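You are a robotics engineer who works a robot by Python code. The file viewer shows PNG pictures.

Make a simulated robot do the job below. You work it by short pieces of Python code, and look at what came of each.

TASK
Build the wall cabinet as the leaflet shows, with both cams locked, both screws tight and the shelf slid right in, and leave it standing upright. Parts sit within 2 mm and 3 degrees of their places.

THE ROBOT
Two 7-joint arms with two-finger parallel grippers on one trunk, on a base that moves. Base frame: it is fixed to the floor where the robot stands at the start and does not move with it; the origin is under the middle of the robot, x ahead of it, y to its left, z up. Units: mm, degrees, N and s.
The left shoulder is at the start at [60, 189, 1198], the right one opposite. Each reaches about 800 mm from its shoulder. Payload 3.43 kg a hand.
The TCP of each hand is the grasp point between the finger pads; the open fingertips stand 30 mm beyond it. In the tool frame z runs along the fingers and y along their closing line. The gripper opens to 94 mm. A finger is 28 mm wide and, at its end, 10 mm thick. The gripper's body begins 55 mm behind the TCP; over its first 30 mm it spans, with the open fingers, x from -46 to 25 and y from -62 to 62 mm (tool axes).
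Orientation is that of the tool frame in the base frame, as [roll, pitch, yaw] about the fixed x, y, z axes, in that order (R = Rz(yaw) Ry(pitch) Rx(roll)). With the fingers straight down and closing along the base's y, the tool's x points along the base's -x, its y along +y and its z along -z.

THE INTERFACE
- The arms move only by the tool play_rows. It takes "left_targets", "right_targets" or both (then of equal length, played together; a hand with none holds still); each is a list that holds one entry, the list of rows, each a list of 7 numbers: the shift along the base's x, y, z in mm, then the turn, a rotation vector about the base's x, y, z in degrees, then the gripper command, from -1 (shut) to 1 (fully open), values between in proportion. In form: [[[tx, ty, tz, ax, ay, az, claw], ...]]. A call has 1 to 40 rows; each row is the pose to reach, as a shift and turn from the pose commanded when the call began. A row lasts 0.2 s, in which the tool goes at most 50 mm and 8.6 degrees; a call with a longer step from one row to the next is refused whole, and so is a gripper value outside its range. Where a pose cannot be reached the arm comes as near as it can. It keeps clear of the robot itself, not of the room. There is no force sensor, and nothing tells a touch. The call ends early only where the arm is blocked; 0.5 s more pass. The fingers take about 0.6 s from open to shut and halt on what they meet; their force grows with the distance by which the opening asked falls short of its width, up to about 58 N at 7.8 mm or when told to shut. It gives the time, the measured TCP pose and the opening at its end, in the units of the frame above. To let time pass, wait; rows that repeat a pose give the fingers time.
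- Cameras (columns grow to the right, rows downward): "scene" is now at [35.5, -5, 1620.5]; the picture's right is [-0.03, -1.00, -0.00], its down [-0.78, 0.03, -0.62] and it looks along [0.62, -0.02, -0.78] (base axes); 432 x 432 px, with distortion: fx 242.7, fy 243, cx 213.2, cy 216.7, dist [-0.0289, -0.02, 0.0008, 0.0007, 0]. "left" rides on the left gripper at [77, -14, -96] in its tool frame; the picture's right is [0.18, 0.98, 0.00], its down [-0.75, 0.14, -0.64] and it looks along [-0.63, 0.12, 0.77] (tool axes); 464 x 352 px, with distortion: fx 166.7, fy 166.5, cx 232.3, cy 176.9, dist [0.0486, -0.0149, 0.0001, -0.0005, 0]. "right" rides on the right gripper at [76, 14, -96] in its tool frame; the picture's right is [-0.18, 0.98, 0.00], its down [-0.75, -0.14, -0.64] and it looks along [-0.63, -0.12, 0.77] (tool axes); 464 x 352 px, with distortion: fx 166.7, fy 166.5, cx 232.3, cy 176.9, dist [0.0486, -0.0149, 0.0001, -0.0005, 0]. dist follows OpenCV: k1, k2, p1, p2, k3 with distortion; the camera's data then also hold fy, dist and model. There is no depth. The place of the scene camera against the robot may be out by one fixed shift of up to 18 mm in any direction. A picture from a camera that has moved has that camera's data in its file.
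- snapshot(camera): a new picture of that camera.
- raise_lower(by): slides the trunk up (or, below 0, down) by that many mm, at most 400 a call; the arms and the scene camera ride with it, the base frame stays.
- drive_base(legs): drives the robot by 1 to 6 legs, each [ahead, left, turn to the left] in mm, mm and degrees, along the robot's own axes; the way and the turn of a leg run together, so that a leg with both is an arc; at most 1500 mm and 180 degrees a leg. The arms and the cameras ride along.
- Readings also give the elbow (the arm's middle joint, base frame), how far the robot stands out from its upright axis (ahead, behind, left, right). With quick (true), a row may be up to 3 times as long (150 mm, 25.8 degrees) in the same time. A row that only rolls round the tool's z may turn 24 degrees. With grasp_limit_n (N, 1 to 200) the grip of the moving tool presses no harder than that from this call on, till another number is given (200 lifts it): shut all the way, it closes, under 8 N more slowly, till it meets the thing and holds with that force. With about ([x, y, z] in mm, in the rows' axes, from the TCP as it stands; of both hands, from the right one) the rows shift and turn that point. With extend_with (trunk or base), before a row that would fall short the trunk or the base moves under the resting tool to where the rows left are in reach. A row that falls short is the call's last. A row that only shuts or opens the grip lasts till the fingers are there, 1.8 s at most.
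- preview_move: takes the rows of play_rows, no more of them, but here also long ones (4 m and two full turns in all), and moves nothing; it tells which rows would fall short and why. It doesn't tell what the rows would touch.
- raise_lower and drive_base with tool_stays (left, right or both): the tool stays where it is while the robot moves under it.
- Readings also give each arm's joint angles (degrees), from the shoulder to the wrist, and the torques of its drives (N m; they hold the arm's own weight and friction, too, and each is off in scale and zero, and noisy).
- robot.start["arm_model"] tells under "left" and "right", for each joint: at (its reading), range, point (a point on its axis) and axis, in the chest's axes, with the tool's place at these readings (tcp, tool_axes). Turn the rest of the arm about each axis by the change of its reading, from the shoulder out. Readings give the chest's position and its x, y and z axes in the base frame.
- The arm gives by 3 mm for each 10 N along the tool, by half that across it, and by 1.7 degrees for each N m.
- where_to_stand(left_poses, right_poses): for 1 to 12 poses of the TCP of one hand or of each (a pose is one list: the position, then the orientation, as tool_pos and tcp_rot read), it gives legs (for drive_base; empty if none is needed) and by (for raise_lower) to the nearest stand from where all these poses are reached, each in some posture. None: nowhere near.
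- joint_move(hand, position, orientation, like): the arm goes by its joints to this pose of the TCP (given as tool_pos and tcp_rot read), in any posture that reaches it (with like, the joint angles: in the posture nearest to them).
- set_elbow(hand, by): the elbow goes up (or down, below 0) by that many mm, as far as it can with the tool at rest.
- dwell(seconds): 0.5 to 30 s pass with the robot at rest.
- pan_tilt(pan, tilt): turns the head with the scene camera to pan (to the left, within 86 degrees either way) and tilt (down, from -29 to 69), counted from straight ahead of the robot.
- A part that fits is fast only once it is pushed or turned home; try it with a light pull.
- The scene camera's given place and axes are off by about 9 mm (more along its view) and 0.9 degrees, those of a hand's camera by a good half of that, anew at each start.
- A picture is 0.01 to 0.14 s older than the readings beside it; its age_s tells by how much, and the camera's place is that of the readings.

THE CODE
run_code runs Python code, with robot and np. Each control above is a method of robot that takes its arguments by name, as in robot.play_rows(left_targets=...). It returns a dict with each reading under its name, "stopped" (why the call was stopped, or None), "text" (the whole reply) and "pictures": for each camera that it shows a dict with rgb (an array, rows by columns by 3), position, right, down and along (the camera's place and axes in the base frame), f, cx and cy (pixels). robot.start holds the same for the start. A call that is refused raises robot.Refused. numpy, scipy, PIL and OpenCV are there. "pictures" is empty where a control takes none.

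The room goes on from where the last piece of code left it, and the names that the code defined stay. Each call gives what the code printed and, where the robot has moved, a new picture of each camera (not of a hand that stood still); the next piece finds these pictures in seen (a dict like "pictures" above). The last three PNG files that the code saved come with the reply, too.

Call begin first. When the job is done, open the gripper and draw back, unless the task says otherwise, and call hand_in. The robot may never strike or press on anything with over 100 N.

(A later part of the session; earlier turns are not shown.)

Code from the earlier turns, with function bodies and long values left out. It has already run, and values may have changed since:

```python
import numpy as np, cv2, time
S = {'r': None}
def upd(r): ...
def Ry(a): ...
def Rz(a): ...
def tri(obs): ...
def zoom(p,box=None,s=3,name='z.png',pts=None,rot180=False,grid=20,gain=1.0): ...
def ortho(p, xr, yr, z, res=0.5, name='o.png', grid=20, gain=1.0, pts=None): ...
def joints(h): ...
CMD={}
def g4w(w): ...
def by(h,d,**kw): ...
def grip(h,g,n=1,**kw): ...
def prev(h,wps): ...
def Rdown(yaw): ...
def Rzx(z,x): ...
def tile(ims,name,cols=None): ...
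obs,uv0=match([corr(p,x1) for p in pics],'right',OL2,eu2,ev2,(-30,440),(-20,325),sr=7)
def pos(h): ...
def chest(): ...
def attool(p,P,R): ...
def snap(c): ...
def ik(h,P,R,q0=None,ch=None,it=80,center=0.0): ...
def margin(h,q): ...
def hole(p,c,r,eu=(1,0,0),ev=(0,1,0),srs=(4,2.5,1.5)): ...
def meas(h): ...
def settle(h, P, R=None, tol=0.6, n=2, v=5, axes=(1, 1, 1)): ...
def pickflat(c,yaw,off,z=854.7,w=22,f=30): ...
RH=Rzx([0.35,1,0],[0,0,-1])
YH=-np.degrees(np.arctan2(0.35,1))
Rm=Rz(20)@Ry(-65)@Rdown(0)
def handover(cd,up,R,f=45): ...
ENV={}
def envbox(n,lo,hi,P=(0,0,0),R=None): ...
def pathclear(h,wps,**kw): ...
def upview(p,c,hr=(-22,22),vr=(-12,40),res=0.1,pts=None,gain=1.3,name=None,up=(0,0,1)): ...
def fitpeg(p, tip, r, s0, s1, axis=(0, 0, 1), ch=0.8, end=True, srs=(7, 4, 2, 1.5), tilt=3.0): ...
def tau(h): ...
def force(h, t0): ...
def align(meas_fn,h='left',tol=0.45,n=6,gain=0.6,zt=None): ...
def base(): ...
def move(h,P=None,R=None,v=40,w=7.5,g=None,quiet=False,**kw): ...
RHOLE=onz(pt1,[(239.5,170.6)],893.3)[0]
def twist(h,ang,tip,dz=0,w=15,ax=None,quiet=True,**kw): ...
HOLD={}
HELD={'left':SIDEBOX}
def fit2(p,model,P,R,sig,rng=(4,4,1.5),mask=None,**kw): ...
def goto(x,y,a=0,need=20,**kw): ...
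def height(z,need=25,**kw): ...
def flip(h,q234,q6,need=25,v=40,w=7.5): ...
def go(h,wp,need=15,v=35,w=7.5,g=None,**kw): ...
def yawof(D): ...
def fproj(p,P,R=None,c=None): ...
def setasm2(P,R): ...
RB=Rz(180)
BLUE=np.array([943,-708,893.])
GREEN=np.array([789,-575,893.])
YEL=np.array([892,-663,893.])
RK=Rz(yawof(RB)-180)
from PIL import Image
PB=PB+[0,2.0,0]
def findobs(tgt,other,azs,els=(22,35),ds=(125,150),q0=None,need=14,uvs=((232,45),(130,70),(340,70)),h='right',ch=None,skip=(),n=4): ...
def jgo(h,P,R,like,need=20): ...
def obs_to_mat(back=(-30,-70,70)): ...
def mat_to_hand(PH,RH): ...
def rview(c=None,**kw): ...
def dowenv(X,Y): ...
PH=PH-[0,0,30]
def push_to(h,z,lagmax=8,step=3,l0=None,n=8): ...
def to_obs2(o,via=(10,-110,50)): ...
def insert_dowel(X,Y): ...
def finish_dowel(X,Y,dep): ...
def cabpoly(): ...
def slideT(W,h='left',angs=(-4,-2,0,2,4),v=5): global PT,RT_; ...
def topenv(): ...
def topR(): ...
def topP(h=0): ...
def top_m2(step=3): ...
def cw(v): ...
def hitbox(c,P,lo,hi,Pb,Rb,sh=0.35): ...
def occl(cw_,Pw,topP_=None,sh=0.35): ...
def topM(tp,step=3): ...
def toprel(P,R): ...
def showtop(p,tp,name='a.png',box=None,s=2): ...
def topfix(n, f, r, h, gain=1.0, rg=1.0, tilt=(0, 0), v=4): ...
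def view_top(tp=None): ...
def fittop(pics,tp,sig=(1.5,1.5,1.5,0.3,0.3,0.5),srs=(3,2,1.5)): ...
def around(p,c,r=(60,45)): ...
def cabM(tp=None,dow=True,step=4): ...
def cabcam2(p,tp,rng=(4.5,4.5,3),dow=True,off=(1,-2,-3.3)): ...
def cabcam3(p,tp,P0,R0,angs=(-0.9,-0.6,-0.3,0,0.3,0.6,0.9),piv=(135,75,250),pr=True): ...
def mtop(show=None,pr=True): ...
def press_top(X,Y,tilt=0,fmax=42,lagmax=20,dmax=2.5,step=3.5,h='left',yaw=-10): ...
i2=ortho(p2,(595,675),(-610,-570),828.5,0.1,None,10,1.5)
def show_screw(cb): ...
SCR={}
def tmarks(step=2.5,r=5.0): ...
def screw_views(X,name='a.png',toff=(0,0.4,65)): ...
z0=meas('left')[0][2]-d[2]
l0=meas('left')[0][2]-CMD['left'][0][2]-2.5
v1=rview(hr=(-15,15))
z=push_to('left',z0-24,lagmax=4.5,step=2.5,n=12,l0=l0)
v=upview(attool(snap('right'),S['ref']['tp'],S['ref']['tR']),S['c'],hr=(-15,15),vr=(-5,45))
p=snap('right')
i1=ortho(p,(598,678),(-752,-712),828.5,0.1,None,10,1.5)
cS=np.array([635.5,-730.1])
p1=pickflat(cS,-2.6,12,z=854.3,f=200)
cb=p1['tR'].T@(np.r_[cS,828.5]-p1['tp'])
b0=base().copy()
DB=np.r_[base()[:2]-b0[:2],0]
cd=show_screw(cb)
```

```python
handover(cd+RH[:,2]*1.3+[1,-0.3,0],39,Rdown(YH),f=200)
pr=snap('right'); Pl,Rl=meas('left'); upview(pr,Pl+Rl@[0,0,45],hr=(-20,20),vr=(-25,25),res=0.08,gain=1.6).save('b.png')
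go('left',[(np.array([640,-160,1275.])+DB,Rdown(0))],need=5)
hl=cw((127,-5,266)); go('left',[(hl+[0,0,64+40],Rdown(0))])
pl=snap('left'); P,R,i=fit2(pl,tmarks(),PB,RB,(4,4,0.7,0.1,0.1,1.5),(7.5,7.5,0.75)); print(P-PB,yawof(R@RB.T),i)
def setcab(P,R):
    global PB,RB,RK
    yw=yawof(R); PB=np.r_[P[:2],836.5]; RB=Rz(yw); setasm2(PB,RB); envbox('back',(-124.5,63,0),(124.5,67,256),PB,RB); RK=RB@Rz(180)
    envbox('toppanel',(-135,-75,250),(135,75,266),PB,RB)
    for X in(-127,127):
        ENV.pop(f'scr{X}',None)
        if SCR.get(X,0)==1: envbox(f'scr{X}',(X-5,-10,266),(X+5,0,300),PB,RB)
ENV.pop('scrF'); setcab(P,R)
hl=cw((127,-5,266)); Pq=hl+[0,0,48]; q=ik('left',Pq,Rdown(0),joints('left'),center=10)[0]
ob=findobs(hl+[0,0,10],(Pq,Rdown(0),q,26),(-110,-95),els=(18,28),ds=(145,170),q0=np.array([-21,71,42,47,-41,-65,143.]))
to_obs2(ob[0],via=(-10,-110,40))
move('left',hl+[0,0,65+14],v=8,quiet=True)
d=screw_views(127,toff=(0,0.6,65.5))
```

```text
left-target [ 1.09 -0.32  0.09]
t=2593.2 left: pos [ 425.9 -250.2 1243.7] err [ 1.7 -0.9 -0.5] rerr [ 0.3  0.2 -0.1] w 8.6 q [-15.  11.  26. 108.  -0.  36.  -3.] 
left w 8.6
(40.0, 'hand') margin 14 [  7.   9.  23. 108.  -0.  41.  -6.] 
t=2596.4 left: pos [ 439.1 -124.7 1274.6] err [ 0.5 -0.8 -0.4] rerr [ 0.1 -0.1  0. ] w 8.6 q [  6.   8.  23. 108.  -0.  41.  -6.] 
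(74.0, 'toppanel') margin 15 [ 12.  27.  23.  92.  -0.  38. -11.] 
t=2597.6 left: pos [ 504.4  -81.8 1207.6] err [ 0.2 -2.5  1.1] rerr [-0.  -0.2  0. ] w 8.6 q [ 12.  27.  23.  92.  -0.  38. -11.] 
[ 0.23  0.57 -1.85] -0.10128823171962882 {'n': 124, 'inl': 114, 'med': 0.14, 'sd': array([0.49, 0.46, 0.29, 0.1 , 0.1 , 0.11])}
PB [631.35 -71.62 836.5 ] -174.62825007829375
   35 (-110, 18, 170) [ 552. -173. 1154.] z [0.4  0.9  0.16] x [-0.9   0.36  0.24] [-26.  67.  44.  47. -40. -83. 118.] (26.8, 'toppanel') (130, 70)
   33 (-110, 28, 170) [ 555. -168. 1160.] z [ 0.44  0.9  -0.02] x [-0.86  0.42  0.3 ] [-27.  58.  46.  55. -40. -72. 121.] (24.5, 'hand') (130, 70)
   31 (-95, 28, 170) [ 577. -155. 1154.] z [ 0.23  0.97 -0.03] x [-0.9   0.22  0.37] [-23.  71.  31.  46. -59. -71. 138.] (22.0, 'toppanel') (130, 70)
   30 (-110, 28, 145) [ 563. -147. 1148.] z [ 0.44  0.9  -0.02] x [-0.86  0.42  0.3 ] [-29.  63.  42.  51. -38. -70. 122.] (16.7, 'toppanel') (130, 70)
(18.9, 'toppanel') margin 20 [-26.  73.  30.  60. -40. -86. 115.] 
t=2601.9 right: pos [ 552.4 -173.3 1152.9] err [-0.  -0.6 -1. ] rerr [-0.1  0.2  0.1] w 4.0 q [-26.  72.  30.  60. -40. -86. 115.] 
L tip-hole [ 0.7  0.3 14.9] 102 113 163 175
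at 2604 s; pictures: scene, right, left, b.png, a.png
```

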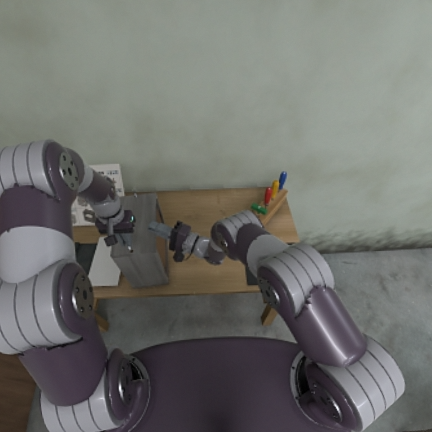

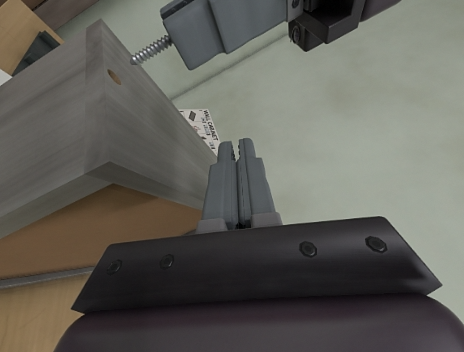

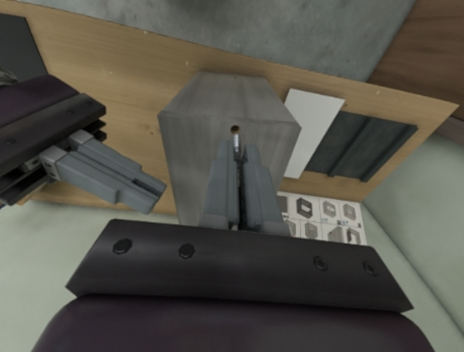

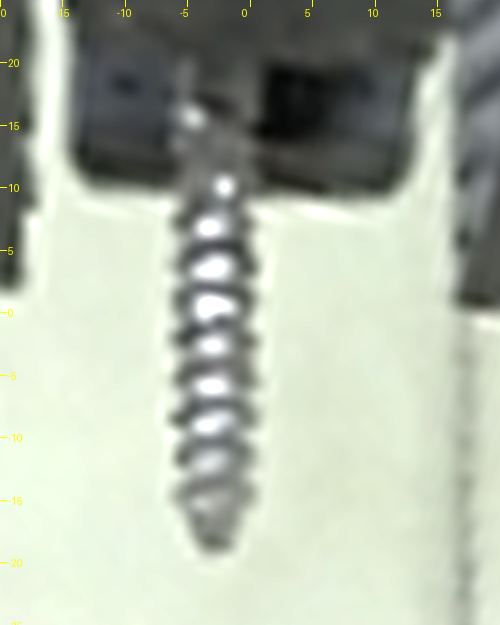

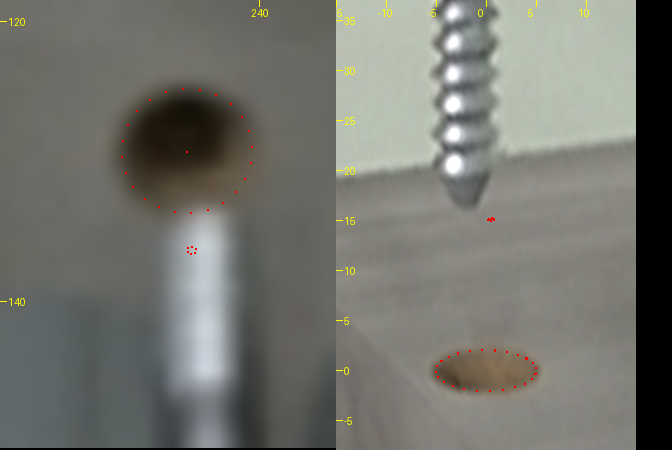

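```python
tf=(2.4,1.0,64.2)
d=align(lambda:screw_views(127,'b.png',tf),zt=4,tol=0.6,gain=0.6)
z0=meas('left')[0][2]-d[2]
z=push_to('left',z0-24,lagmax=4.5,step=2.5,n=14); print('tip depth',z0-z)
rview(hr=(-15,15)).save('a.png')
```

```text
L tip-hole [-1.   0.9 16.2] 97 108 163 176
L tip-hole [-1.1  0.8  6.2] 108 117 150 163
L tip-hole [-1.1 -0.   4.1] 103 115 152 164
L tip-hole [0.  0.1 3.9] 115 117 156 168
[(1165.6, -0.5, 0), (1164.2, 0.6, 1), (1161.1, -0.0, -1), (1159.9, 1.3, 0), (1158.7, 2.6, 1), (1154.5, 0.9, -1), (1152.7, 1.6, 0), (1150.0, 1.4, 0), (1147.8, 1.7, -1), (1146.0, 2.4, 4), (1145.6, 4.5, 10)]
tip depth 19.029417470462022
at 2613 s; pictures: scene, left, b.png, a.png
```

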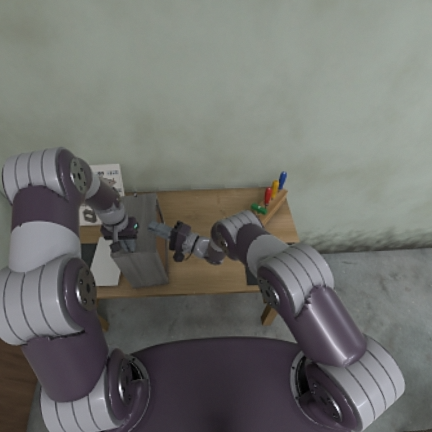

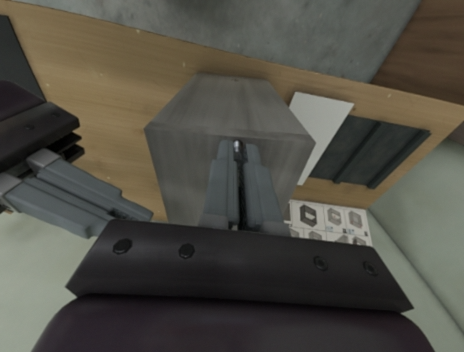

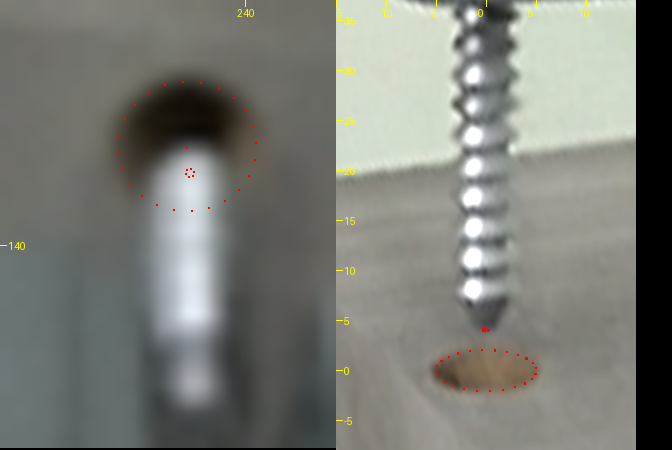

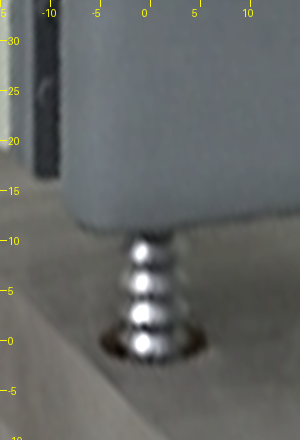

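```python
by('left',[0,0,3.5],v=2,quiet=True); grip('left',g4w(26),3,quiet=True); by('left',[0,0,40],v=10,quiet=True)
SCR[127]=1; setcab(PB,RB)
v=upview(attool(snap('right'),S['ref']['tp'],S['ref']['tR']),S['c'],hr=(-15,15),vr=(-5,45)); v.save('b.png')
c=chest()[0]
go('left',[(CMD['left'][0]+[0,0,20],None),(c+[380,290,-110],Rdown(10))],need=10)
P,R=CMD['right']; go('right',[(P+[-10,-110,40],R),(c+[446,-100,-150],Rm)],need=10)
jgo('right',c+[366,-190,-150],Rdown(0),[0,10,20,115,0,35,0])
height(1400); goto(260,-400)
go('right',[(np.array([770,-565,1110.]),Rdown(-41))],g=g4w(60),need=10)
pr=snap('right'); i1=ortho(pr,(729,849),(-635,-515),960,0.2,None,10,1.2); i2=upview(pr,GREEN,hr=(-45,45),vr=(-20,100),res=0.2); tile([i1,i2],'a.png')
```

```text
PB [631.35 -71.62 836.5 ] -174.62825007829375
(40.0, 'scr127') margin 14 [ 18.   7.  23. 108.  -0.  41.  -7.] 
t=2617.6 left: pos [ 422.6  -58.1 1276.6] err [ 1.3 -1.1 -0.6] rerr [ 0.3 -0.   0. ] w 26.2 q [ 18.   7.  24. 108.  -0.  41.  -7.] 
(43.0, 'toppanel') margin 21 [ -7.   3.  59. 115. -14. -62.   1.] 
t=2621.9 right: pos [ 488.8 -448.3 1235.4] err [ 1.5 -1.4 -1.8] rerr [-0.4 -0.  -0.1] w 4.0 q [ -8.   4.  58. 114. -13. -61.   0.] 
jclear (245.2, 'tools')
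t=2624.2 right: pos [ 407.5 -537.2 1236.3] err [ 0.2 -0.2 -0.9] rerr [-0.   0.2  0.2] w 4.0 q [ -1.   8.  28. 114.   0.  30.  -0.] 
chest [  40. -348. 1398.] None [] L [ 422.  -59. 1285.] R [ 408. -537. 1244.]
base [ 253.  -398.8   -0.2] None [] L [ 641. -108. 1285.] R [ 628. -586. 1246.]
(0.0, 'tools') margin 23 [-3. 48. 23. 77.  0. 32. 44.] 
Traceback (most recent call last):
  File "code393", line 9, in <module>
    go('right',[(np.array([770,-565,1110.]),Rdown(-41))],g=g4w(60),need=10)
    ~~^^^^^^^^^^^^^^^^^^^^^^^^^^^^^^^^^^^^^^^^^^^^^^^^^^^^^^^^^^^^^^^^^^^^^
  File "code151", line 9, in go
    assert c[0][0]>need and t.startswith('every'); return path(h,wp,v=v,w=w,g=g)
           ^^^^^^^^^^^^^^^^^^^^^^^^^^^^^^^^^^^^^^
AssertionError
at 2627 s; pictures: scene, right, left, b.png
```

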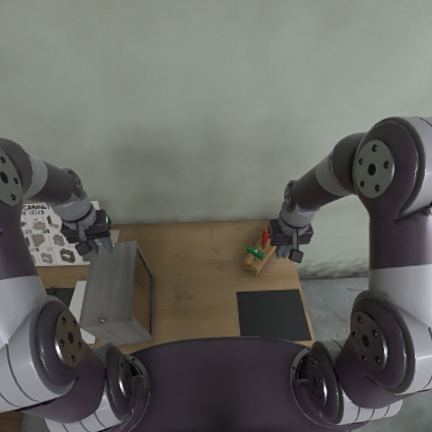

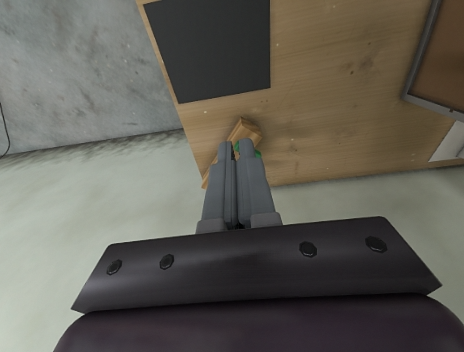

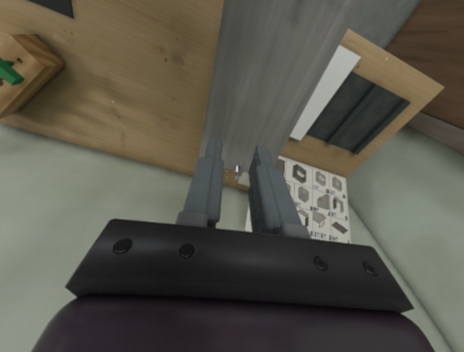

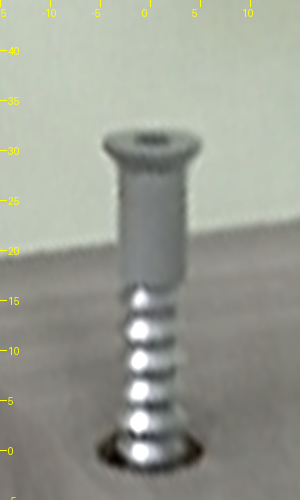

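```python
TOOLS_COARSE=ENV.pop('tools')
envbox('block',(-40,-32,820),(250,32,893),np.array([789,-575,0.]),Rz(-41))
for nm,X_ in(('red',RHOLE),('yel',YEL),('blue',BLUE)): envbox(nm,(X_[0]-19,X_[1]-19,890),(X_[0]+19,X_[1]+19,1045))
envbox('green',(-14,-42,890),(14,42,962),np.array([789,-575,0.]),Rz(-41))
go('right',[(np.array([775,-565,1090.]),Rdown(-41))],g=g4w(60),need=10)
pr=snap('right'); i1=ortho(pr,(729,849),(-635,-515),960,0.2,None,10,1.2); i2=upview(pr,GREEN,hr=(-45,45),vr=(-20,100),res=0.2); tile([i1,i2],'a.png'); pG1=pr
go('right',[(np.array([770,-500,1040.]),Rdown(-100))],g=g4w(80),need=10)
pr=snap('right'); i1=ortho(pr,(729,849),(-635,-515),960,0.2,None,10,1.2); i2=upview(pr,GREEN,hr=(-45,45),vr=(-20,100),res=0.2); tile([i1,i2],'b.png'); pG2=pr
```

```text
(50.0, 'red') margin 23 [-3. 51. 23. 74.  0. 32. 44.] 
t=2629.3 right: pos [ 775.9 -562.1 1090.8] err [0.9 2.9 0.8] rerr [-0.4  0.5  0. ] w 59.9 q [-4. 51. 23. 74. -1. 32. 45.] 
(49.8, 'green') margin 24 [-11.  59.  24.  69.   0.  29. 111.] 
t=2631.5 right: pos [ 771.1 -498.9 1038.7] err [ 1.1  1.1 -1.3] rerr [-0.1  0.4  0.2] w 79.9 q [-11.  60.  23.  68.  -0.  30. 111.]
at 2632 s; pictures: scene, right, a.png, b.png
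```

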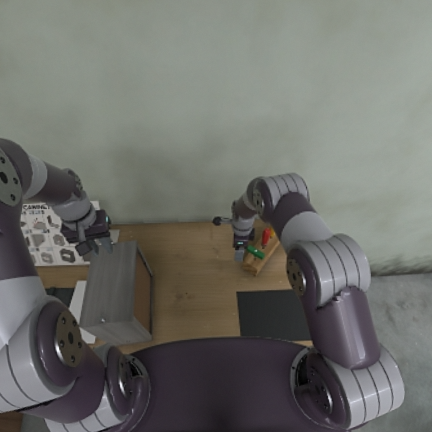

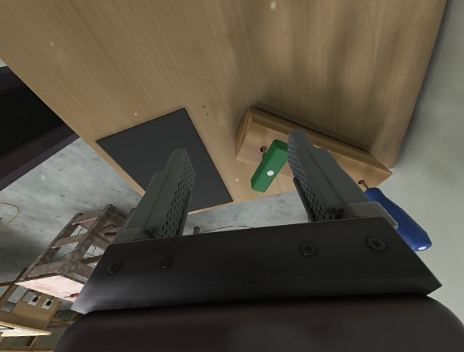

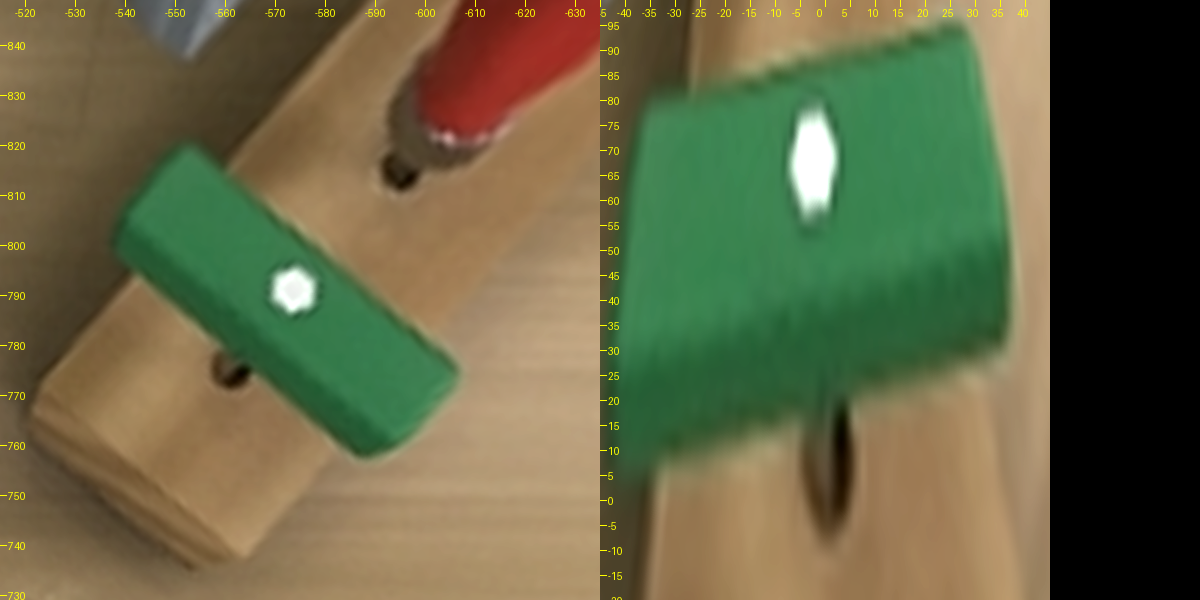

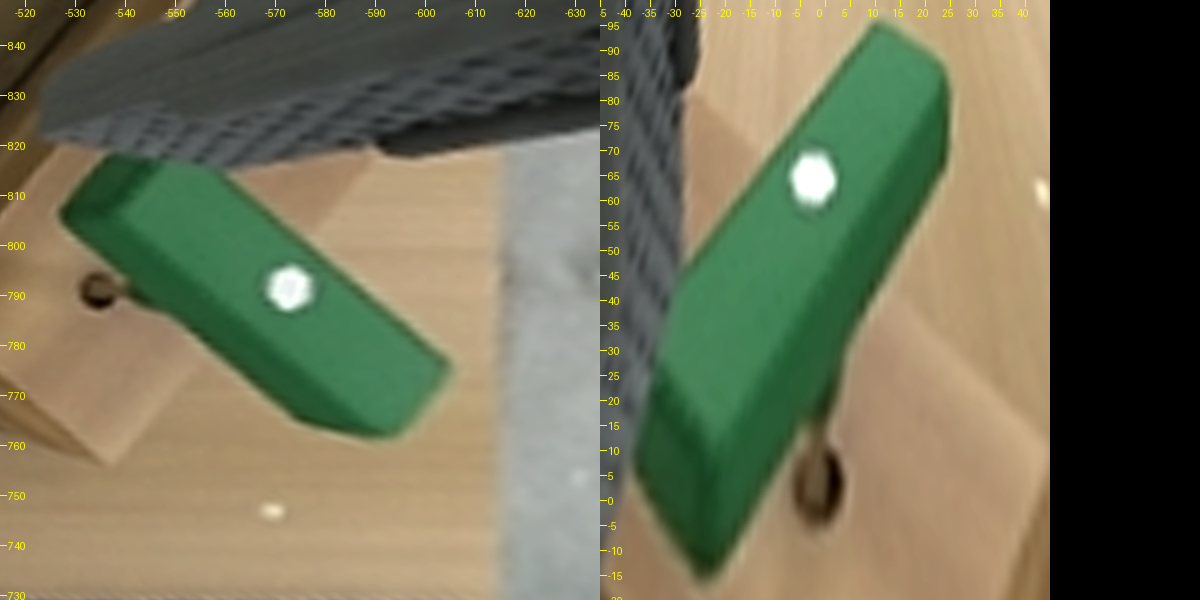

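```python
def whitespot(p,guess,r=9):
    res=0.15; im=np.array(ortho(p,(guess[0]-r,guess[0]+r),(guess[1]-r,guess[1]+r),guess[2],res,None,0)).astype(float)
    w=np.clip(im[...,0]-150,0,60); v,u=np.mgrid[:im.shape[0],:im.shape[1]]
    return np.array([guess[0]+r-(w*v).sum()/w.sum()*res,guess[1]+r-(w*u).sum()/w.sum()*res,guess[2]])
g0=np.array([791.3,-573.3,960.])
go('right',[(np.array([790,-560,1075.]),Rdown(-30)),(np.array([791,-573,1060.]),Rdown(49))],g=g4w(50),need=10)
pG3=snap('right')
obs=[(p,fproj(p,whitespot(p,g0)[None])[0]) for p in(pG1,pG2,pG3)]
KT=tri(obs); print(KT,[whitespot(p,g0).round(1) for p in(pG1,pG2,pG3)])
KT=KT[0] if isinstance(KT,tuple) else KT
i1=ortho(pG3,(731,881),(-663,-513),KT[2],0.25,None,10,1.2); i2=upview(pG3,RHOLE+[0,0,100],hr=(-40,40),vr=(-40,60),res=0.2); tile([i1,i2],'a.png')
hk=hole(pG2,GREEN,5,srs=(4,3,2)); print(hk)
```

```text
(-3.1, 'red') margin 22 [ -2.  58.  22.  67.   0.  33. -48.] 
Traceback (most recent call last):
  File "code395", line 6, in <module>
    go('right',[(np.array([790,-560,1075.]),Rdown(-30)),(np.array([791,-573,1060.]),Rdown(49))],g=g4w(50),need=10)
    ~~^^^^^^^^^^^^^^^^^^^^^^^^^^^^^^^^^^^^^^^^^^^^^^^^^^^^^^^^^^^^^^^^^^^^^^^^^^^^^^^^^^^^^^^^^^^^^^^^^^^^^^^^^^^^
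  File "code151", line 9, in go
    assert c[0][0]>need and t.startswith('every'); return path(h,wp,v=v,w=w,g=g)
           ^^^^^^^^^^^^^^^^^^^^^^^^^^^^^^^^^^^^^^
AssertionError
at 2632 s; pictures: scene
```

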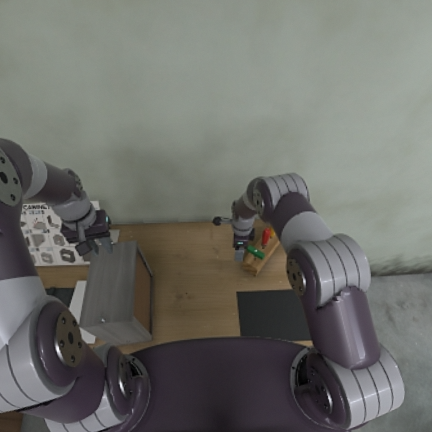

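```python
for nm,X_ in(('red',RHOLE),('yel',YEL),('blue',BLUE)): envbox(nm,(-17,-17,890),(17,17,1024),np.r_[X_[:2],0],Rz(-41))
go('right',[(np.array([785,-555,1080.]),Rdown(-30)),(np.array([788,-570,1072.]),Rdown(49))],g=g4w(50),need=10)
pG3=snap('right')
obs=[(p,fproj(p,whitespot(p,g0)[None])[0]) for p in(pG1,pG2,pG3)]
KT=tri(obs); print(KT,[whitespot(p,g0).round(1) for p in(pG1,pG2,pG3)])
KT=KT[0] if isinstance(KT,tuple) else KT
i1=ortho(pG3,(731,881),(-663,-513),KT[2],0.25,None,10,1.2); i2=upview(pG3,RHOLE+[0,0,100],hr=(-40,40),vr=(-40,60),res=0.2); tile([i1,i2],'a.png')
hk=hole(pG2,GREEN,5,srs=(4,3,2)); print(hk)
```

```text
(19.9, 'red') margin 22 [ -2.  56.  22.  69.   0.  33. -47.] 
t=2636.1 right: pos [ 786.4 -570.  1071.4] err [-1.6 -0.  -0.6] rerr [-0.1  0.1  0.3] w 50.0 q [ -3.  56.  23.  69.  -0.  33. -47.] 
(array([ 791.2 , -575.13,  956.84]), [array([-0.64, -0.08]), array([-0.26, -0.24]), array([-0.38,  0.83])]) [array([ 791. , -573.7,  960. ]), array([ 791.5, -572.9,  960. ]), array([ 789.2, -576.1,  960. ])]
(array([ 791.5 , -578.44,  893.  ]), np.float64(6.324817198300363), 0.38382911425744837)
at 2636 s; pictures: scene, right, a.png
```

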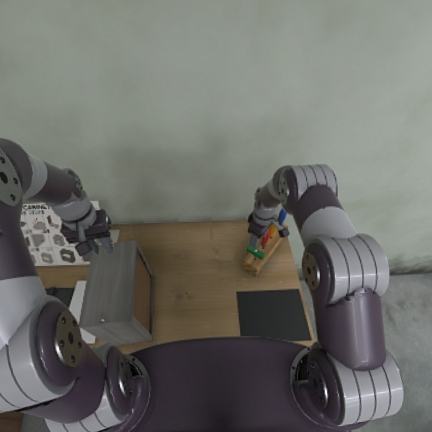

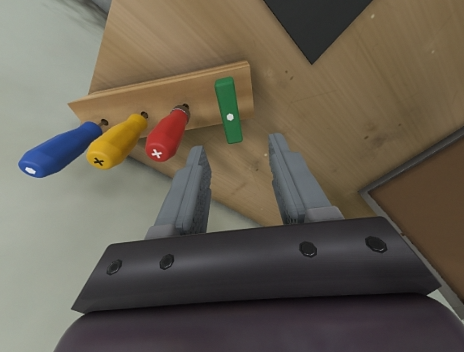

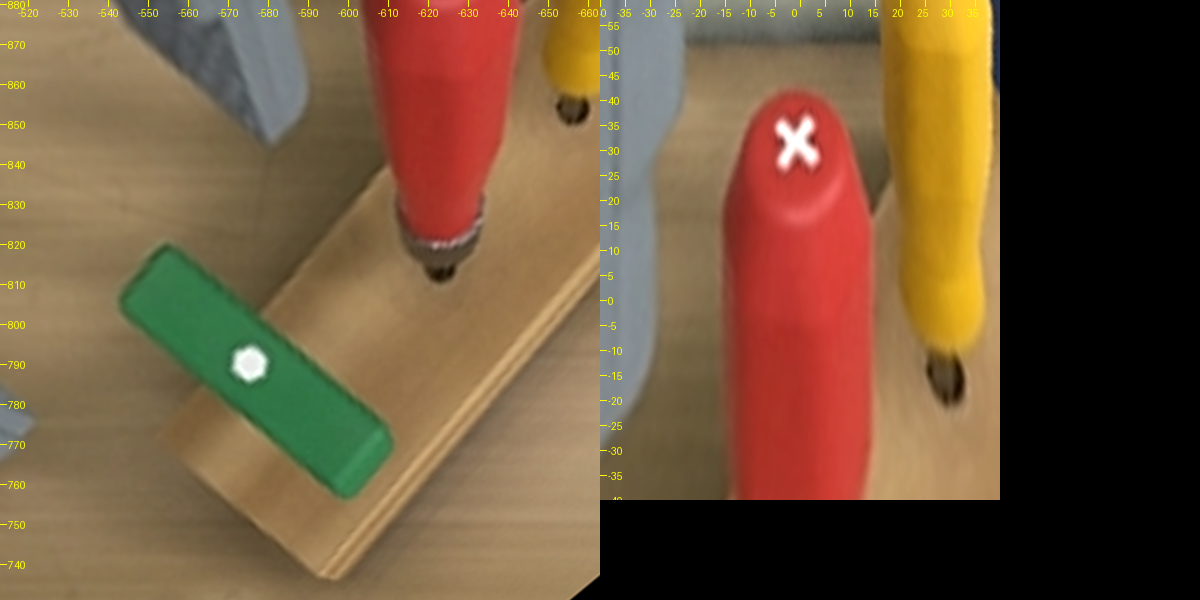

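```python
Rk=Rdown(-40.6); KP=np.array([790.6,-575.2,961.5])
go('right',[(np.array([785,-570,1072.]),Rk)],g=1,need=10)
wp=[(KP+[0,0,50],Rk),(KP,Rk)]; print(pathclear('right',wp,w=94,skip=('green',)))
move('right',KP+[0,0,45],Rk,v=15,quiet=True); print(settle('right',KP+[0,0,45]))
pr=snap('right'); k2=whitespot(pr,np.array([790.6,-575.2,957.])); print(k2); i1=ortho(pr,(741,841),(-625,-525),957,0.2,None,10,1.2); i1.save('a.png')
```

```text
(28.0, 'red') margin 22 [-2. 55. 23. 70.  0. 32. 42.] 
t=2638.9 right: pos [ 785.9 -568.8 1072.1] err [0.9 1.2 0.1] rerr [-0.   0.1 -0.2] w 93.8 q [-3. 55. 23. 69.  0. 33. 43.] 
((6.9, 'red'), 'ikerr', 0.0, 'margin', 23, array([-2., 76., 21., 54.,  0., 30., 42.]))
[ 0.33 -0.06  0.57]
[ 791.47 -575.54  957.  ]
at 2641 s; pictures: scene, right, a.png
```

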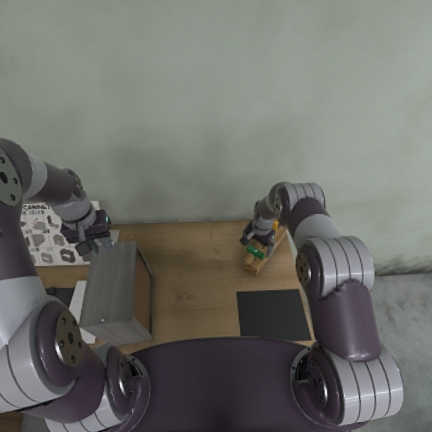

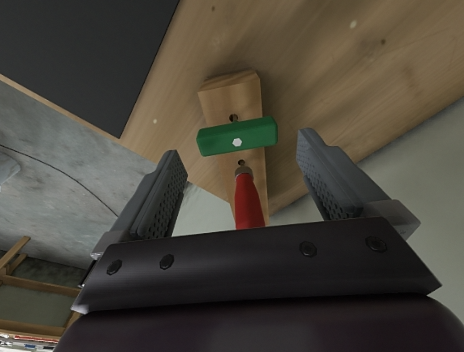

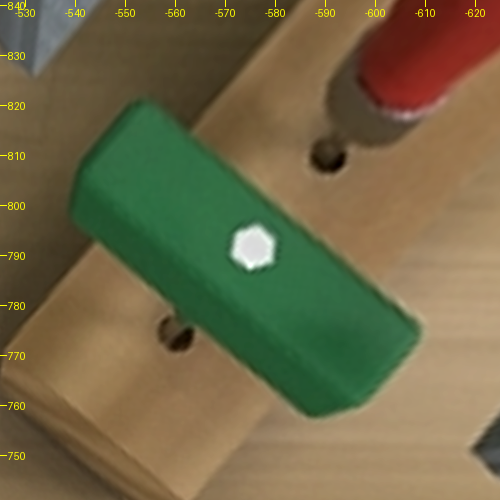

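```python
KP=np.array([791.0,-575.4,963.0])
by('right',KP-meas('right')[0],v=8,quiet=True); print(settle('right',KP))
grip('right',-1,grasp_limit_n=200); KEYREST=meas('right'); pk0=snap('right')
t0=tau('right'); by('right',[0,0,20],v=5,quiet=True); print(force('right',t0)); by('right',[0,0,70],v=12,quiet=True); by('right',[0,0,50],v=15)
ENV.pop('green')
pr=snap('right'); tile([zoom(pr,(190,70,280,180),7,None,grid=10,gain=1.2)],'a.png')
```

```text
[-0.32  0.18 -0.77]
t=2644.6 right: pos [ 791.6 -574.7  962.8] err [-1.4 -0.2 -1.3] rerr [-0.2  0.3  0.1] w 75.2 q [-2. 76. 20. 53. -0. 31. 43.] 
[ 1.25 -0.68 -1.39]
t=2648.7 right: pos [ 791.2 -573.1 1102.8] err [-1.9  1.3 -1.3] rerr [-0.2  0.3  0. ] w 75.2 q [-2. 52. 23. 70. -0. 36. 43.]
at 2649 s; pictures: scene, right, a.png
```

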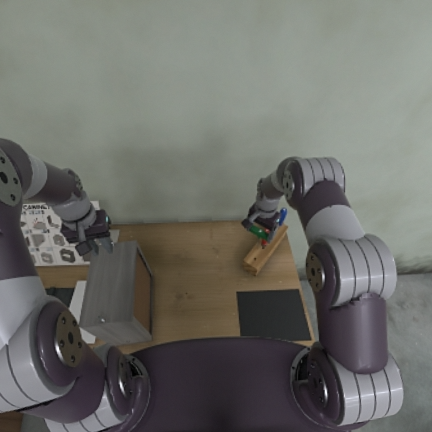

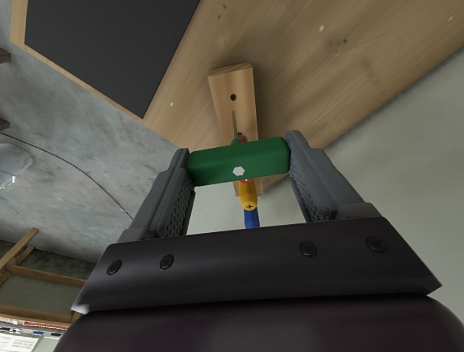

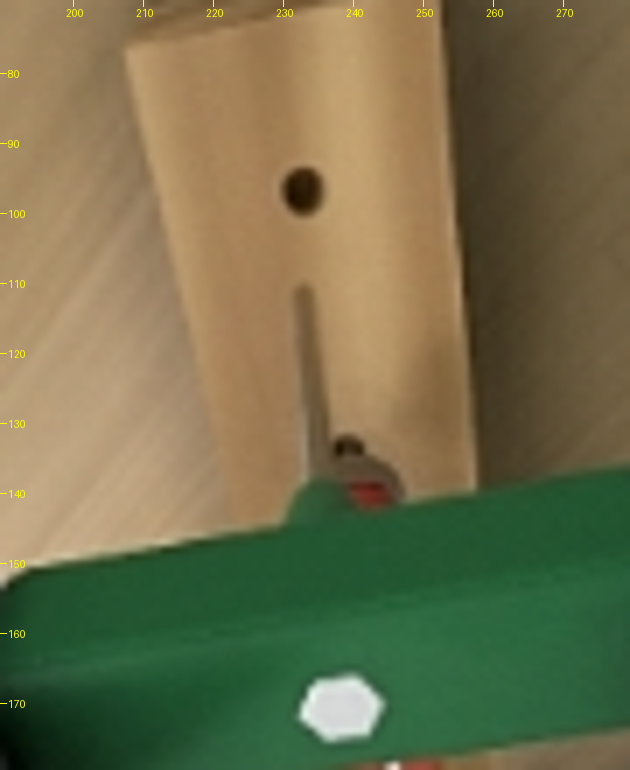

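```python
KEYBOX=(np.array([-12,-40,0.]),np.array([12,40,145.]))
HOLD['right']=(np.zeros(3),np.eye(3)); HELD['right']=(np.array([-4,-4,25.]),np.array([4,4,145.]))
go('right',[(np.array([720,-540,1200.]),None),(np.array([630,-540,1270.]),Rdown(0))])
for X,bs in((127,[(110,40),(110,100),(60,60)]),(-127,[(280,60),(280,120),(270,0)])):
  hs=cw((X,-5,266))
  for bx,by_ in bs:
    ch=(np.array([bx,by_,1405.]),np.eye(3)); s=f'{X} {bx} {by_}: '
    for z in(171,138):
        q,e1,e2=ik('right',hs+[0,0,z],Rdown(0),joints('right'),ch,center=10); s+=f' R {q.round()} {round(e1)} m{round(margin("right",q))}'
    print(s)
    for az,pt in((-90,0),(-70,0),(-70,15),(-50,10)):
        zt=Rz(az)@Ry(pt)@[1,0,0]; R=Rzx(zt,[0,0,1]); P=hs+[0,0,56]-zt*18; best=None
        for q0 in([20,60,40,55,-100,-95,-150],[10,40,50,80,-60,-80,-160],[10,40,50,80,-60,-80,160]):
            q,e1,e2=ik('left',P,R,np.array(q0,float),ch,center=10)
            if e1<1 and e2<0.5 and(best is None or margin('left',q)>margin('left',best)): best=q
        print('     L',az,pt,None if best is None else(best.round(),round(margin('left',best))))
```

```text
(58.7, 'red') margin 19 [ -9.   4.  28. 111.   0.  36.   8.] 
t=2651.2 right: pos [ 629.6 -539.6 1268.5] err [-0.4  0.4 -1.5] rerr [-0.1  0.1 -0.1] w 75.2 q [ -9.   5.  28. 111.  -0.  36.   9.] 
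127 110 40:  R [-12.  13.  19. 110.   0.  37.  12.] 0 m18 R [-12.  16.  24. 109.   0.  31.  12.] 0 m24
     L -90 0 (array([ -14.,   46.,   73.,   45.,  -76.,  -86., -164.]), 8)
     L -70 0 (array([-21.,  68.,  21., 104., -50., -99., 170.]), 2)
     L -70 15 (array([ -22.,   20.,   87.,   62.,  -51.,  -68., -171.]), 1)
     L -50 10 None
127 110 100:  R [ -2.  12.  20. 112.   0.  36.   1.] 0 m19 R [ -2.  15.  25. 110.   0.  31.   1.] 0 m24
     L -90 0 (array([ -23.,   50.,   67.,   44.,  -68.,  -83., -163.]), 9)
     L -70 0 (array([ -32.,   37.,   89.,   40.,  -39.,  -79., -171.]), 1)
     L -70 15 (array([ -32.,   26.,   80.,   61.,  -41.,  -65., -171.]), 1)
     L -50 10 None
127 60 60:  R [ -7.  21.  17. 100.   0.  42.   7.] 0 m13 R [-7. 23. 21. 99.  0. 37.  7.] 0 m18
     L -90 0 (array([ -15.,   57.,   56.,   45.,  -76.,  -84., -159.]), 13)
     L -70 0 (array([ -21.,   43.,   77.,   45.,  -50.,  -80., -169.]), 3)
     L -70 15 (array([ -22.,   31.,   75.,   58.,  -53.,  -64., -166.]), 6)
     L -50 10 None
-127 280 60:  R [-10.  28.  13.  93.   0.  46.  10.] 0 m9 R [-10.  30.  17.  91.   0.  41.  10.] 0 m14
     L -90 0 (array([ -11.,   63.,   47.,   44.,  -80.,  -85., -155.]), 17)
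     L -70 0 (array([ -16.,   48.,   71.,   44.,  -56.,  -80., -166.]), 6)
     L -70 15 (array([ -17.,   36.,   68.,   57.,  -59.,  -64., -163.]), 9)
     L -50 10 (array([ -26.,   25.,   94.,   42.,  -27.,  -63., -171.]), 1)
-127 280 120:  R [-2. 27. 14. 94.  0. 45.  2.] 0 m10 R [-2. 29. 18. 93.  0. 41.  2.] 0 m14
     L -90 0 (array([ -19.,   67.,   43.,   42.,  -73.,  -81., -153.]), 19)
     L -70 0 (array([ -24.,   52.,   64.,   44.,  -47.,  -76., -166.]), 6)
     L -70 15 (array([ -25.,   40.,   63.,   55.,  -51.,  -60., -163.]), 9)
     L -50 10 None
-127 270 0:  R [-17.  33.  11.  87.   0.  49.  17.] 0 m6 R [-17.  35.  14.  86.   0.  45.  17.] 0 m10
     L -90 0 (array([  -3.,   64.,   46.,   44.,  -87.,  -89., -154.]), 18)
     L -70 0 (array([  -6.,   48.,   70.,   46.,  -65.,  -83., -165.]), 7)
     L -70 15 (array([  -7.,   36.,   68.,   58.,  -69.,  -67., -162.]), 10)
     L -50 10 (array([ -15.,   25.,   91.,   50.,  -38.,  -68., -171.]), 1)
at 2651 s; pictures: scene, right
```

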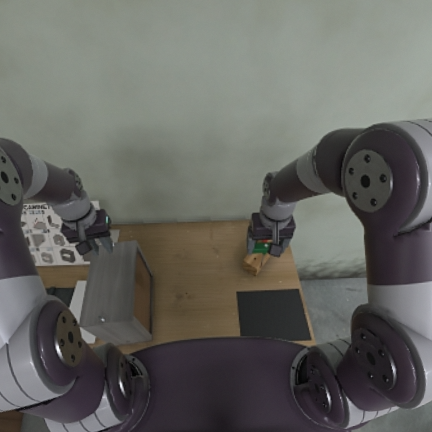

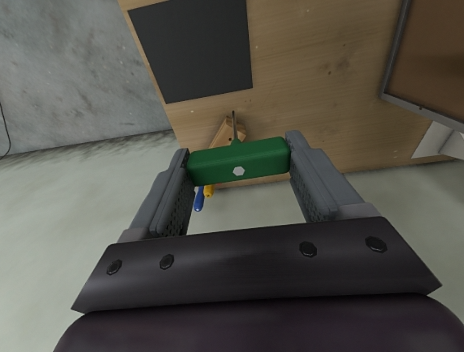

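```python
goto(30,-400); goto(30,60)
c=chest()[0]; print(c)
go('right',[(c+[380,-130,-120],Rdown(0))])
go('left',[(c+[420,260,-120],Rdown(0))],g=g4w(40))
flip('left',[12,54,112],-64)
uY=RB@[0,1,0]; RLu=Rzx(uY,[0,0,1]); RLb=Rzx(uY,-RB@[1,0,0])
Pk=pos('right'); wl=[(c+[470,280,-150],Rzx([0.7,-0.7,0],[0.7,0.7,0])),(c+[420,120,-200],RLb),(np.r_[Pk[:2]-uY[:2]*75,Pk[2]-135],RLu)]
print(pathclear('left',wl),prev('left',wl))
```

```text
base [  36.9 -402.7   -0.3] None [] L [ 425. -107. 1284.] R [ 415. -538. 1267.]
base [28.3 77.1 -0.4] None [] L [ 414.  364. 1286.] R [ 402.  -67. 1268.]
[  30.71   73.3  1399.  ]
(85.0, 'toppanel') margin 16 [-11.   6.  27. 109.   0.  39.  10.] 
t=2656.9 right: pos [ 411.   -54.4 1279.7] err [0.3 2.3 0.7] rerr [-0.1  0.1  0.1] w 75.2 q [-11.   6.  26. 109.  -0.  39.  10.] 
(245.6, 'arm') margin 13 [ 11.  13.  23. 102.  -0.  42. -11.] 
t=2658.5 left: pos [ 451.7  336.7 1277.7] err [ 1.   3.4 -1.3] rerr [-0.1 -0.1 -0. ] w 40.5 q [ 12.  13.  23. 102.   0.  42. -12.] 
(245.7, 'arm') every row is in reach
t=2661.0 left: pos [ 509.6  352.  1233.9] err [ 1.   1.8 -0. ] rerr [ 0.2 -0.3  0. ] w 40.5 q [ 13.  10.  57. 109.  -0. -63. -12.] 
((44.0, 'held'), 'ikerr', 0.0, 'margin', 2, array([  -7.,   39.,   84.,   47.,  -77.,  -88., -170.])) left hand would fall short: row 5 (row 5: the arm would meet the robot's body; short by 54.0 mm and 189.0 degrees; another posture of the arm reaches the last pose; with extend_with the robot looks for a place from which the rows are in reach)
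at 2661 s; pictures: scene, right, left
```

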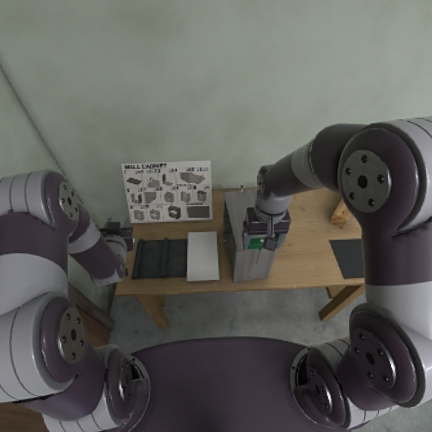

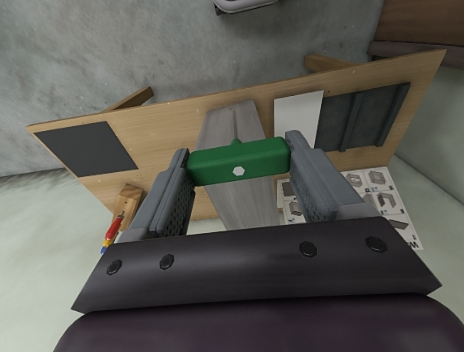

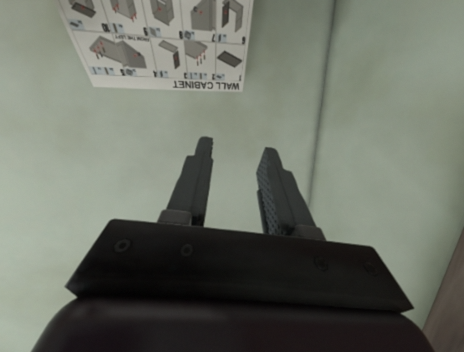

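```python
goto(55,70); c=chest()[0]
hs=cw((127,-5,266))
go('right',[(CMD['right'][0]+[0,0,40],None),(hs+[0,0,31+145+35],Rdown(0))])
wl=[(c+[470,280,-150],Rzx([0.7,-0.7,0],[0.7,0.7,0])),(hs-uY*190+[20,0,90],RLb),(hs-uY*150+[10,0,75],Rzx(uY,[1,0,1])),(hs-uY*75+[0,0,60],RLu)]
print(pathclear('left',wl),prev('left',wl))
```

```text
base [57.6 68.2 -0.6] None [] L [ 540.  346. 1231.] R [ 441.  -63. 1279.]
(32.0, 'scr127') margin 5 [-7. 14. 20. 95.  0. 50.  6.] 
t=2664.5 right: pos [ 502.5  -77.7 1312.5] err [-1.9  0.8 -1. ] rerr [-0.1  0.1  0.1] w 75.2 q [-7. 14. 20. 95. -0. 51.  6.] 
((42.4, 'held'), 'ikerr', 0.0, 'margin', 12, array([  -9.,   45.,   75.,   40.,  -76.,  -85., -160.])) left hand would fall short: row 5 (row 5: joint 7 at its end (1 is at the shoulder); short by 4.0 mm and 17.0 degrees; another posture of the arm reaches the last pose; with extend_with the robot looks for a place from which the rows are in reach)
at 2664 s; pictures: scene, right, left
```

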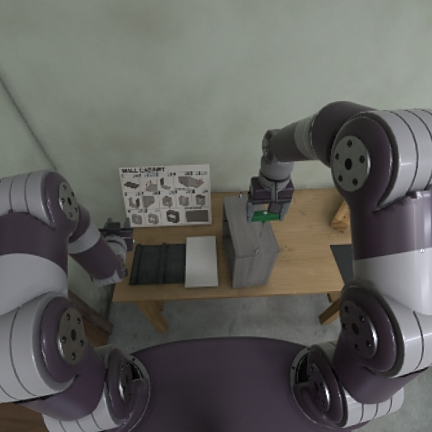

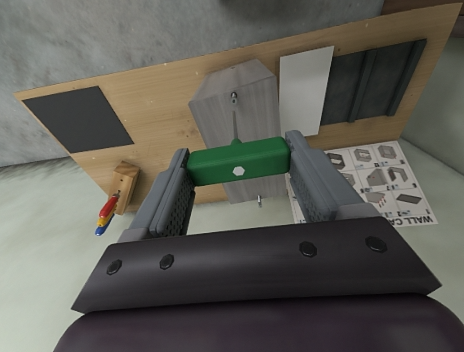

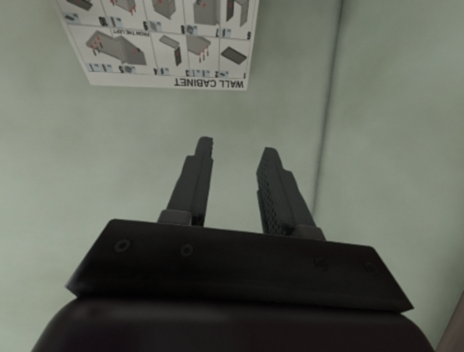

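```python
go('left',wl[:3])
print(S['r']['left_elbow'],joints('left'))
r=upd(robot.set_elbow(hand='left',by=-120)); print(r['left_elbow'],joints('left'),pos('left')-CMD['left'][0],r.get('stopped'))
print(prev('left',wl[3:]))
```

```text
(65.7, 'toppanel') margin 24 [   3.   43.   68.   51.  -88.  -89. -117.] 
t=2671.0 left: pos [ 497.8   71.2 1176.8] err [-2.6  0.4 -0.7] rerr [-0.   0.2 -0.3] w 40.5 q [   4.   43.   68.   51.  -88.  -89. -117.] 
[334.4, 298.7, 1430.6] [   3.5   43.    68.1   50.9  -88.   -89.4 -117.1]
[288.8, 291.7, 1396.9] [   3.5   35.1   92.5   22.6  -88.2  -89.  -105.2] [-2.28  0.55 -0.2 ] None
every row is in reach
at 2672 s; pictures: scene, left
```

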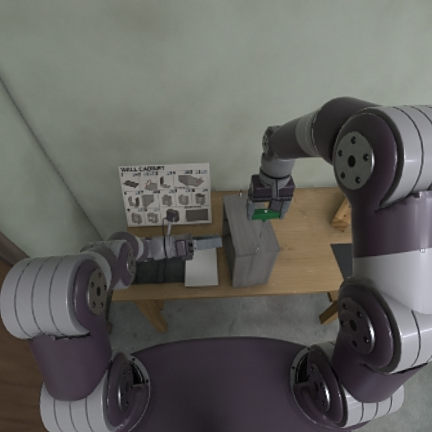

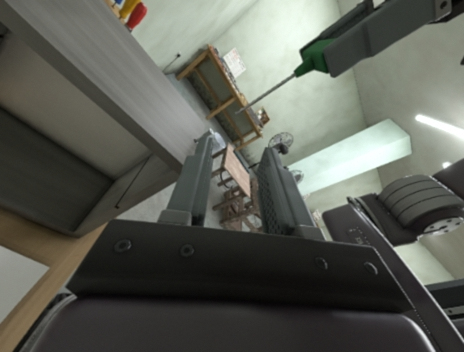

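```python
go('left',wl[3:],g=g4w(60))
pl=snap('left'); pr=snap('right')
Image.fromarray(pl['rgb']).resize((1392,1056),Image.BICUBIC).crop((350,0,1050,700)).save('a.png')
upview(pl,hs+[0,0,31],hr=(-40,40),vr=(-35,170),res=0.25,pts=[pr['tp']+pr['tR']@[0,0,z] for z in(0,50,100,145)]).save('b.png')
```

```text
(42.5, 'held') margin 1 [  -9.   41.   94.   14.  -78.  -82. -149.] 
t=2674.4 left: pos [ 494.7   -4.1 1164.6] err [-2.7 -0.3  2.1] rerr [ 0.3 -0.1 -0.2] w 60.6 q [  -8.   40.   86.   28.  -77.  -84. -155.]
at 2674 s; pictures: scene, left, a.png, b.png
```

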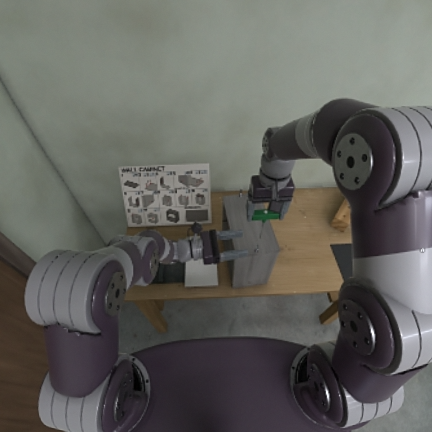

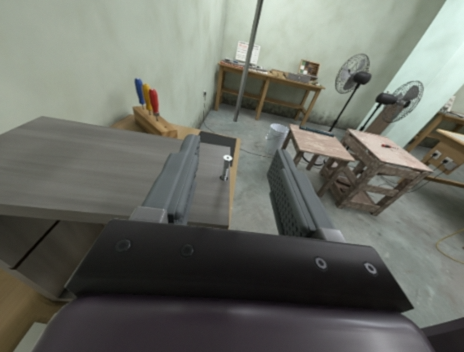

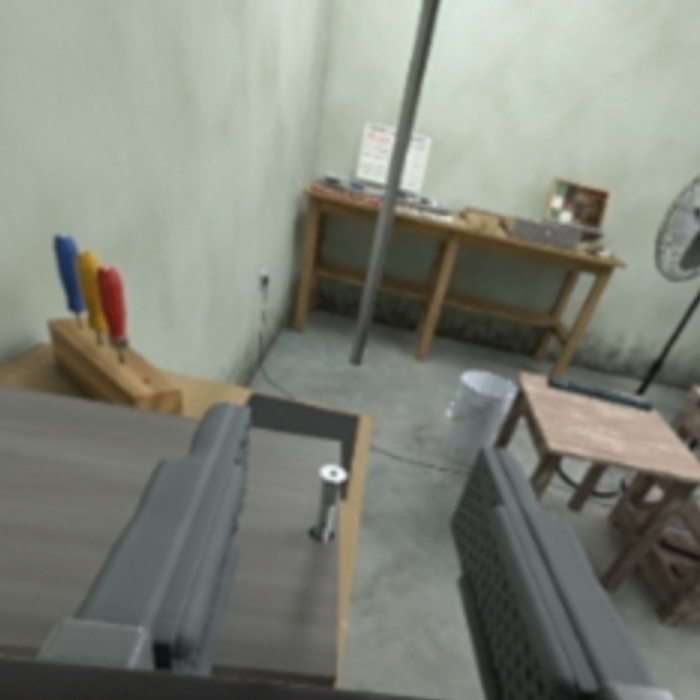

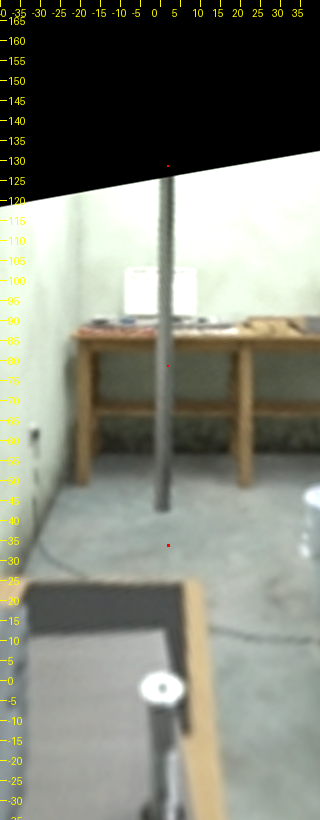

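```python
def shaft(pl,tip,L=75,end=True,srs=(5,3,1.5)):
    t,e,x,med,pts=fitpeg(pl,tip,2.1,1.5,L,ch=0.1,end=end,srs=srs,tilt=6); return t,e,x,med,pts
TIP=np.array([0,0,136.]); cal=[]; ims=[]
for a in(0,90,-180,-60,150):
    if a: twist('right',a,np.array([0,0,136.]),0,w=20)
    pl=snap('left'); P,R=meas('right'); t,e,x,med,pts=shaft(pl,P+R@TIP); cal.append((P,R,t,e,x)); print(joints('right')[6],x.round(2),round(med,2))
    ims.append(upview(pl,P+R@TIP,hr=(-10,10),vr=(-8,70),res=0.12,pts=pts))
tile(ims,'a.png')
A=np.array([np.r_[e@R[:,:2],1] for P,R,t,e,x in cal]); s=np.linalg.lstsq(A,np.array([c[4][0] for c in cal]),rcond=None)[0]; print('tip xy, bias',s,A@s-[c[4][0] for c in cal])
b=np.array([x[2]/57.3+(R[:,2]@e) for P,R,t,e,x in cal]); s2=np.linalg.lstsq(A,-b,rcond=None)[0]; print('axis xy (deg), bias',np.degrees(s2),np.degrees(A@s2+b))
```

```text
6.3 [-1.61  0.2   0.83 -0.01] 0.14
96.2 [ 2.65 -0.62 -0.77  0.  ] 0.22
-83.7 [-2.64 -1.61  0.82  0.  ] 0.25
-143.2 [ 0.25 -1.97 -0.37  0.01] 0.21
5.9 [-1.96 -0.69  0.62 -0.01] 0.18
tip xy, bias [-1.75 -2.67  0.01] [-0.16  0.01  0.02 -0.02  0.15]
axis xy (deg), bias [-0.86 -1.02 -0.03] [ 0.04  0.03  0.06 -0.05 -0.08]
at 2683 s; pictures: scene, a.png
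```

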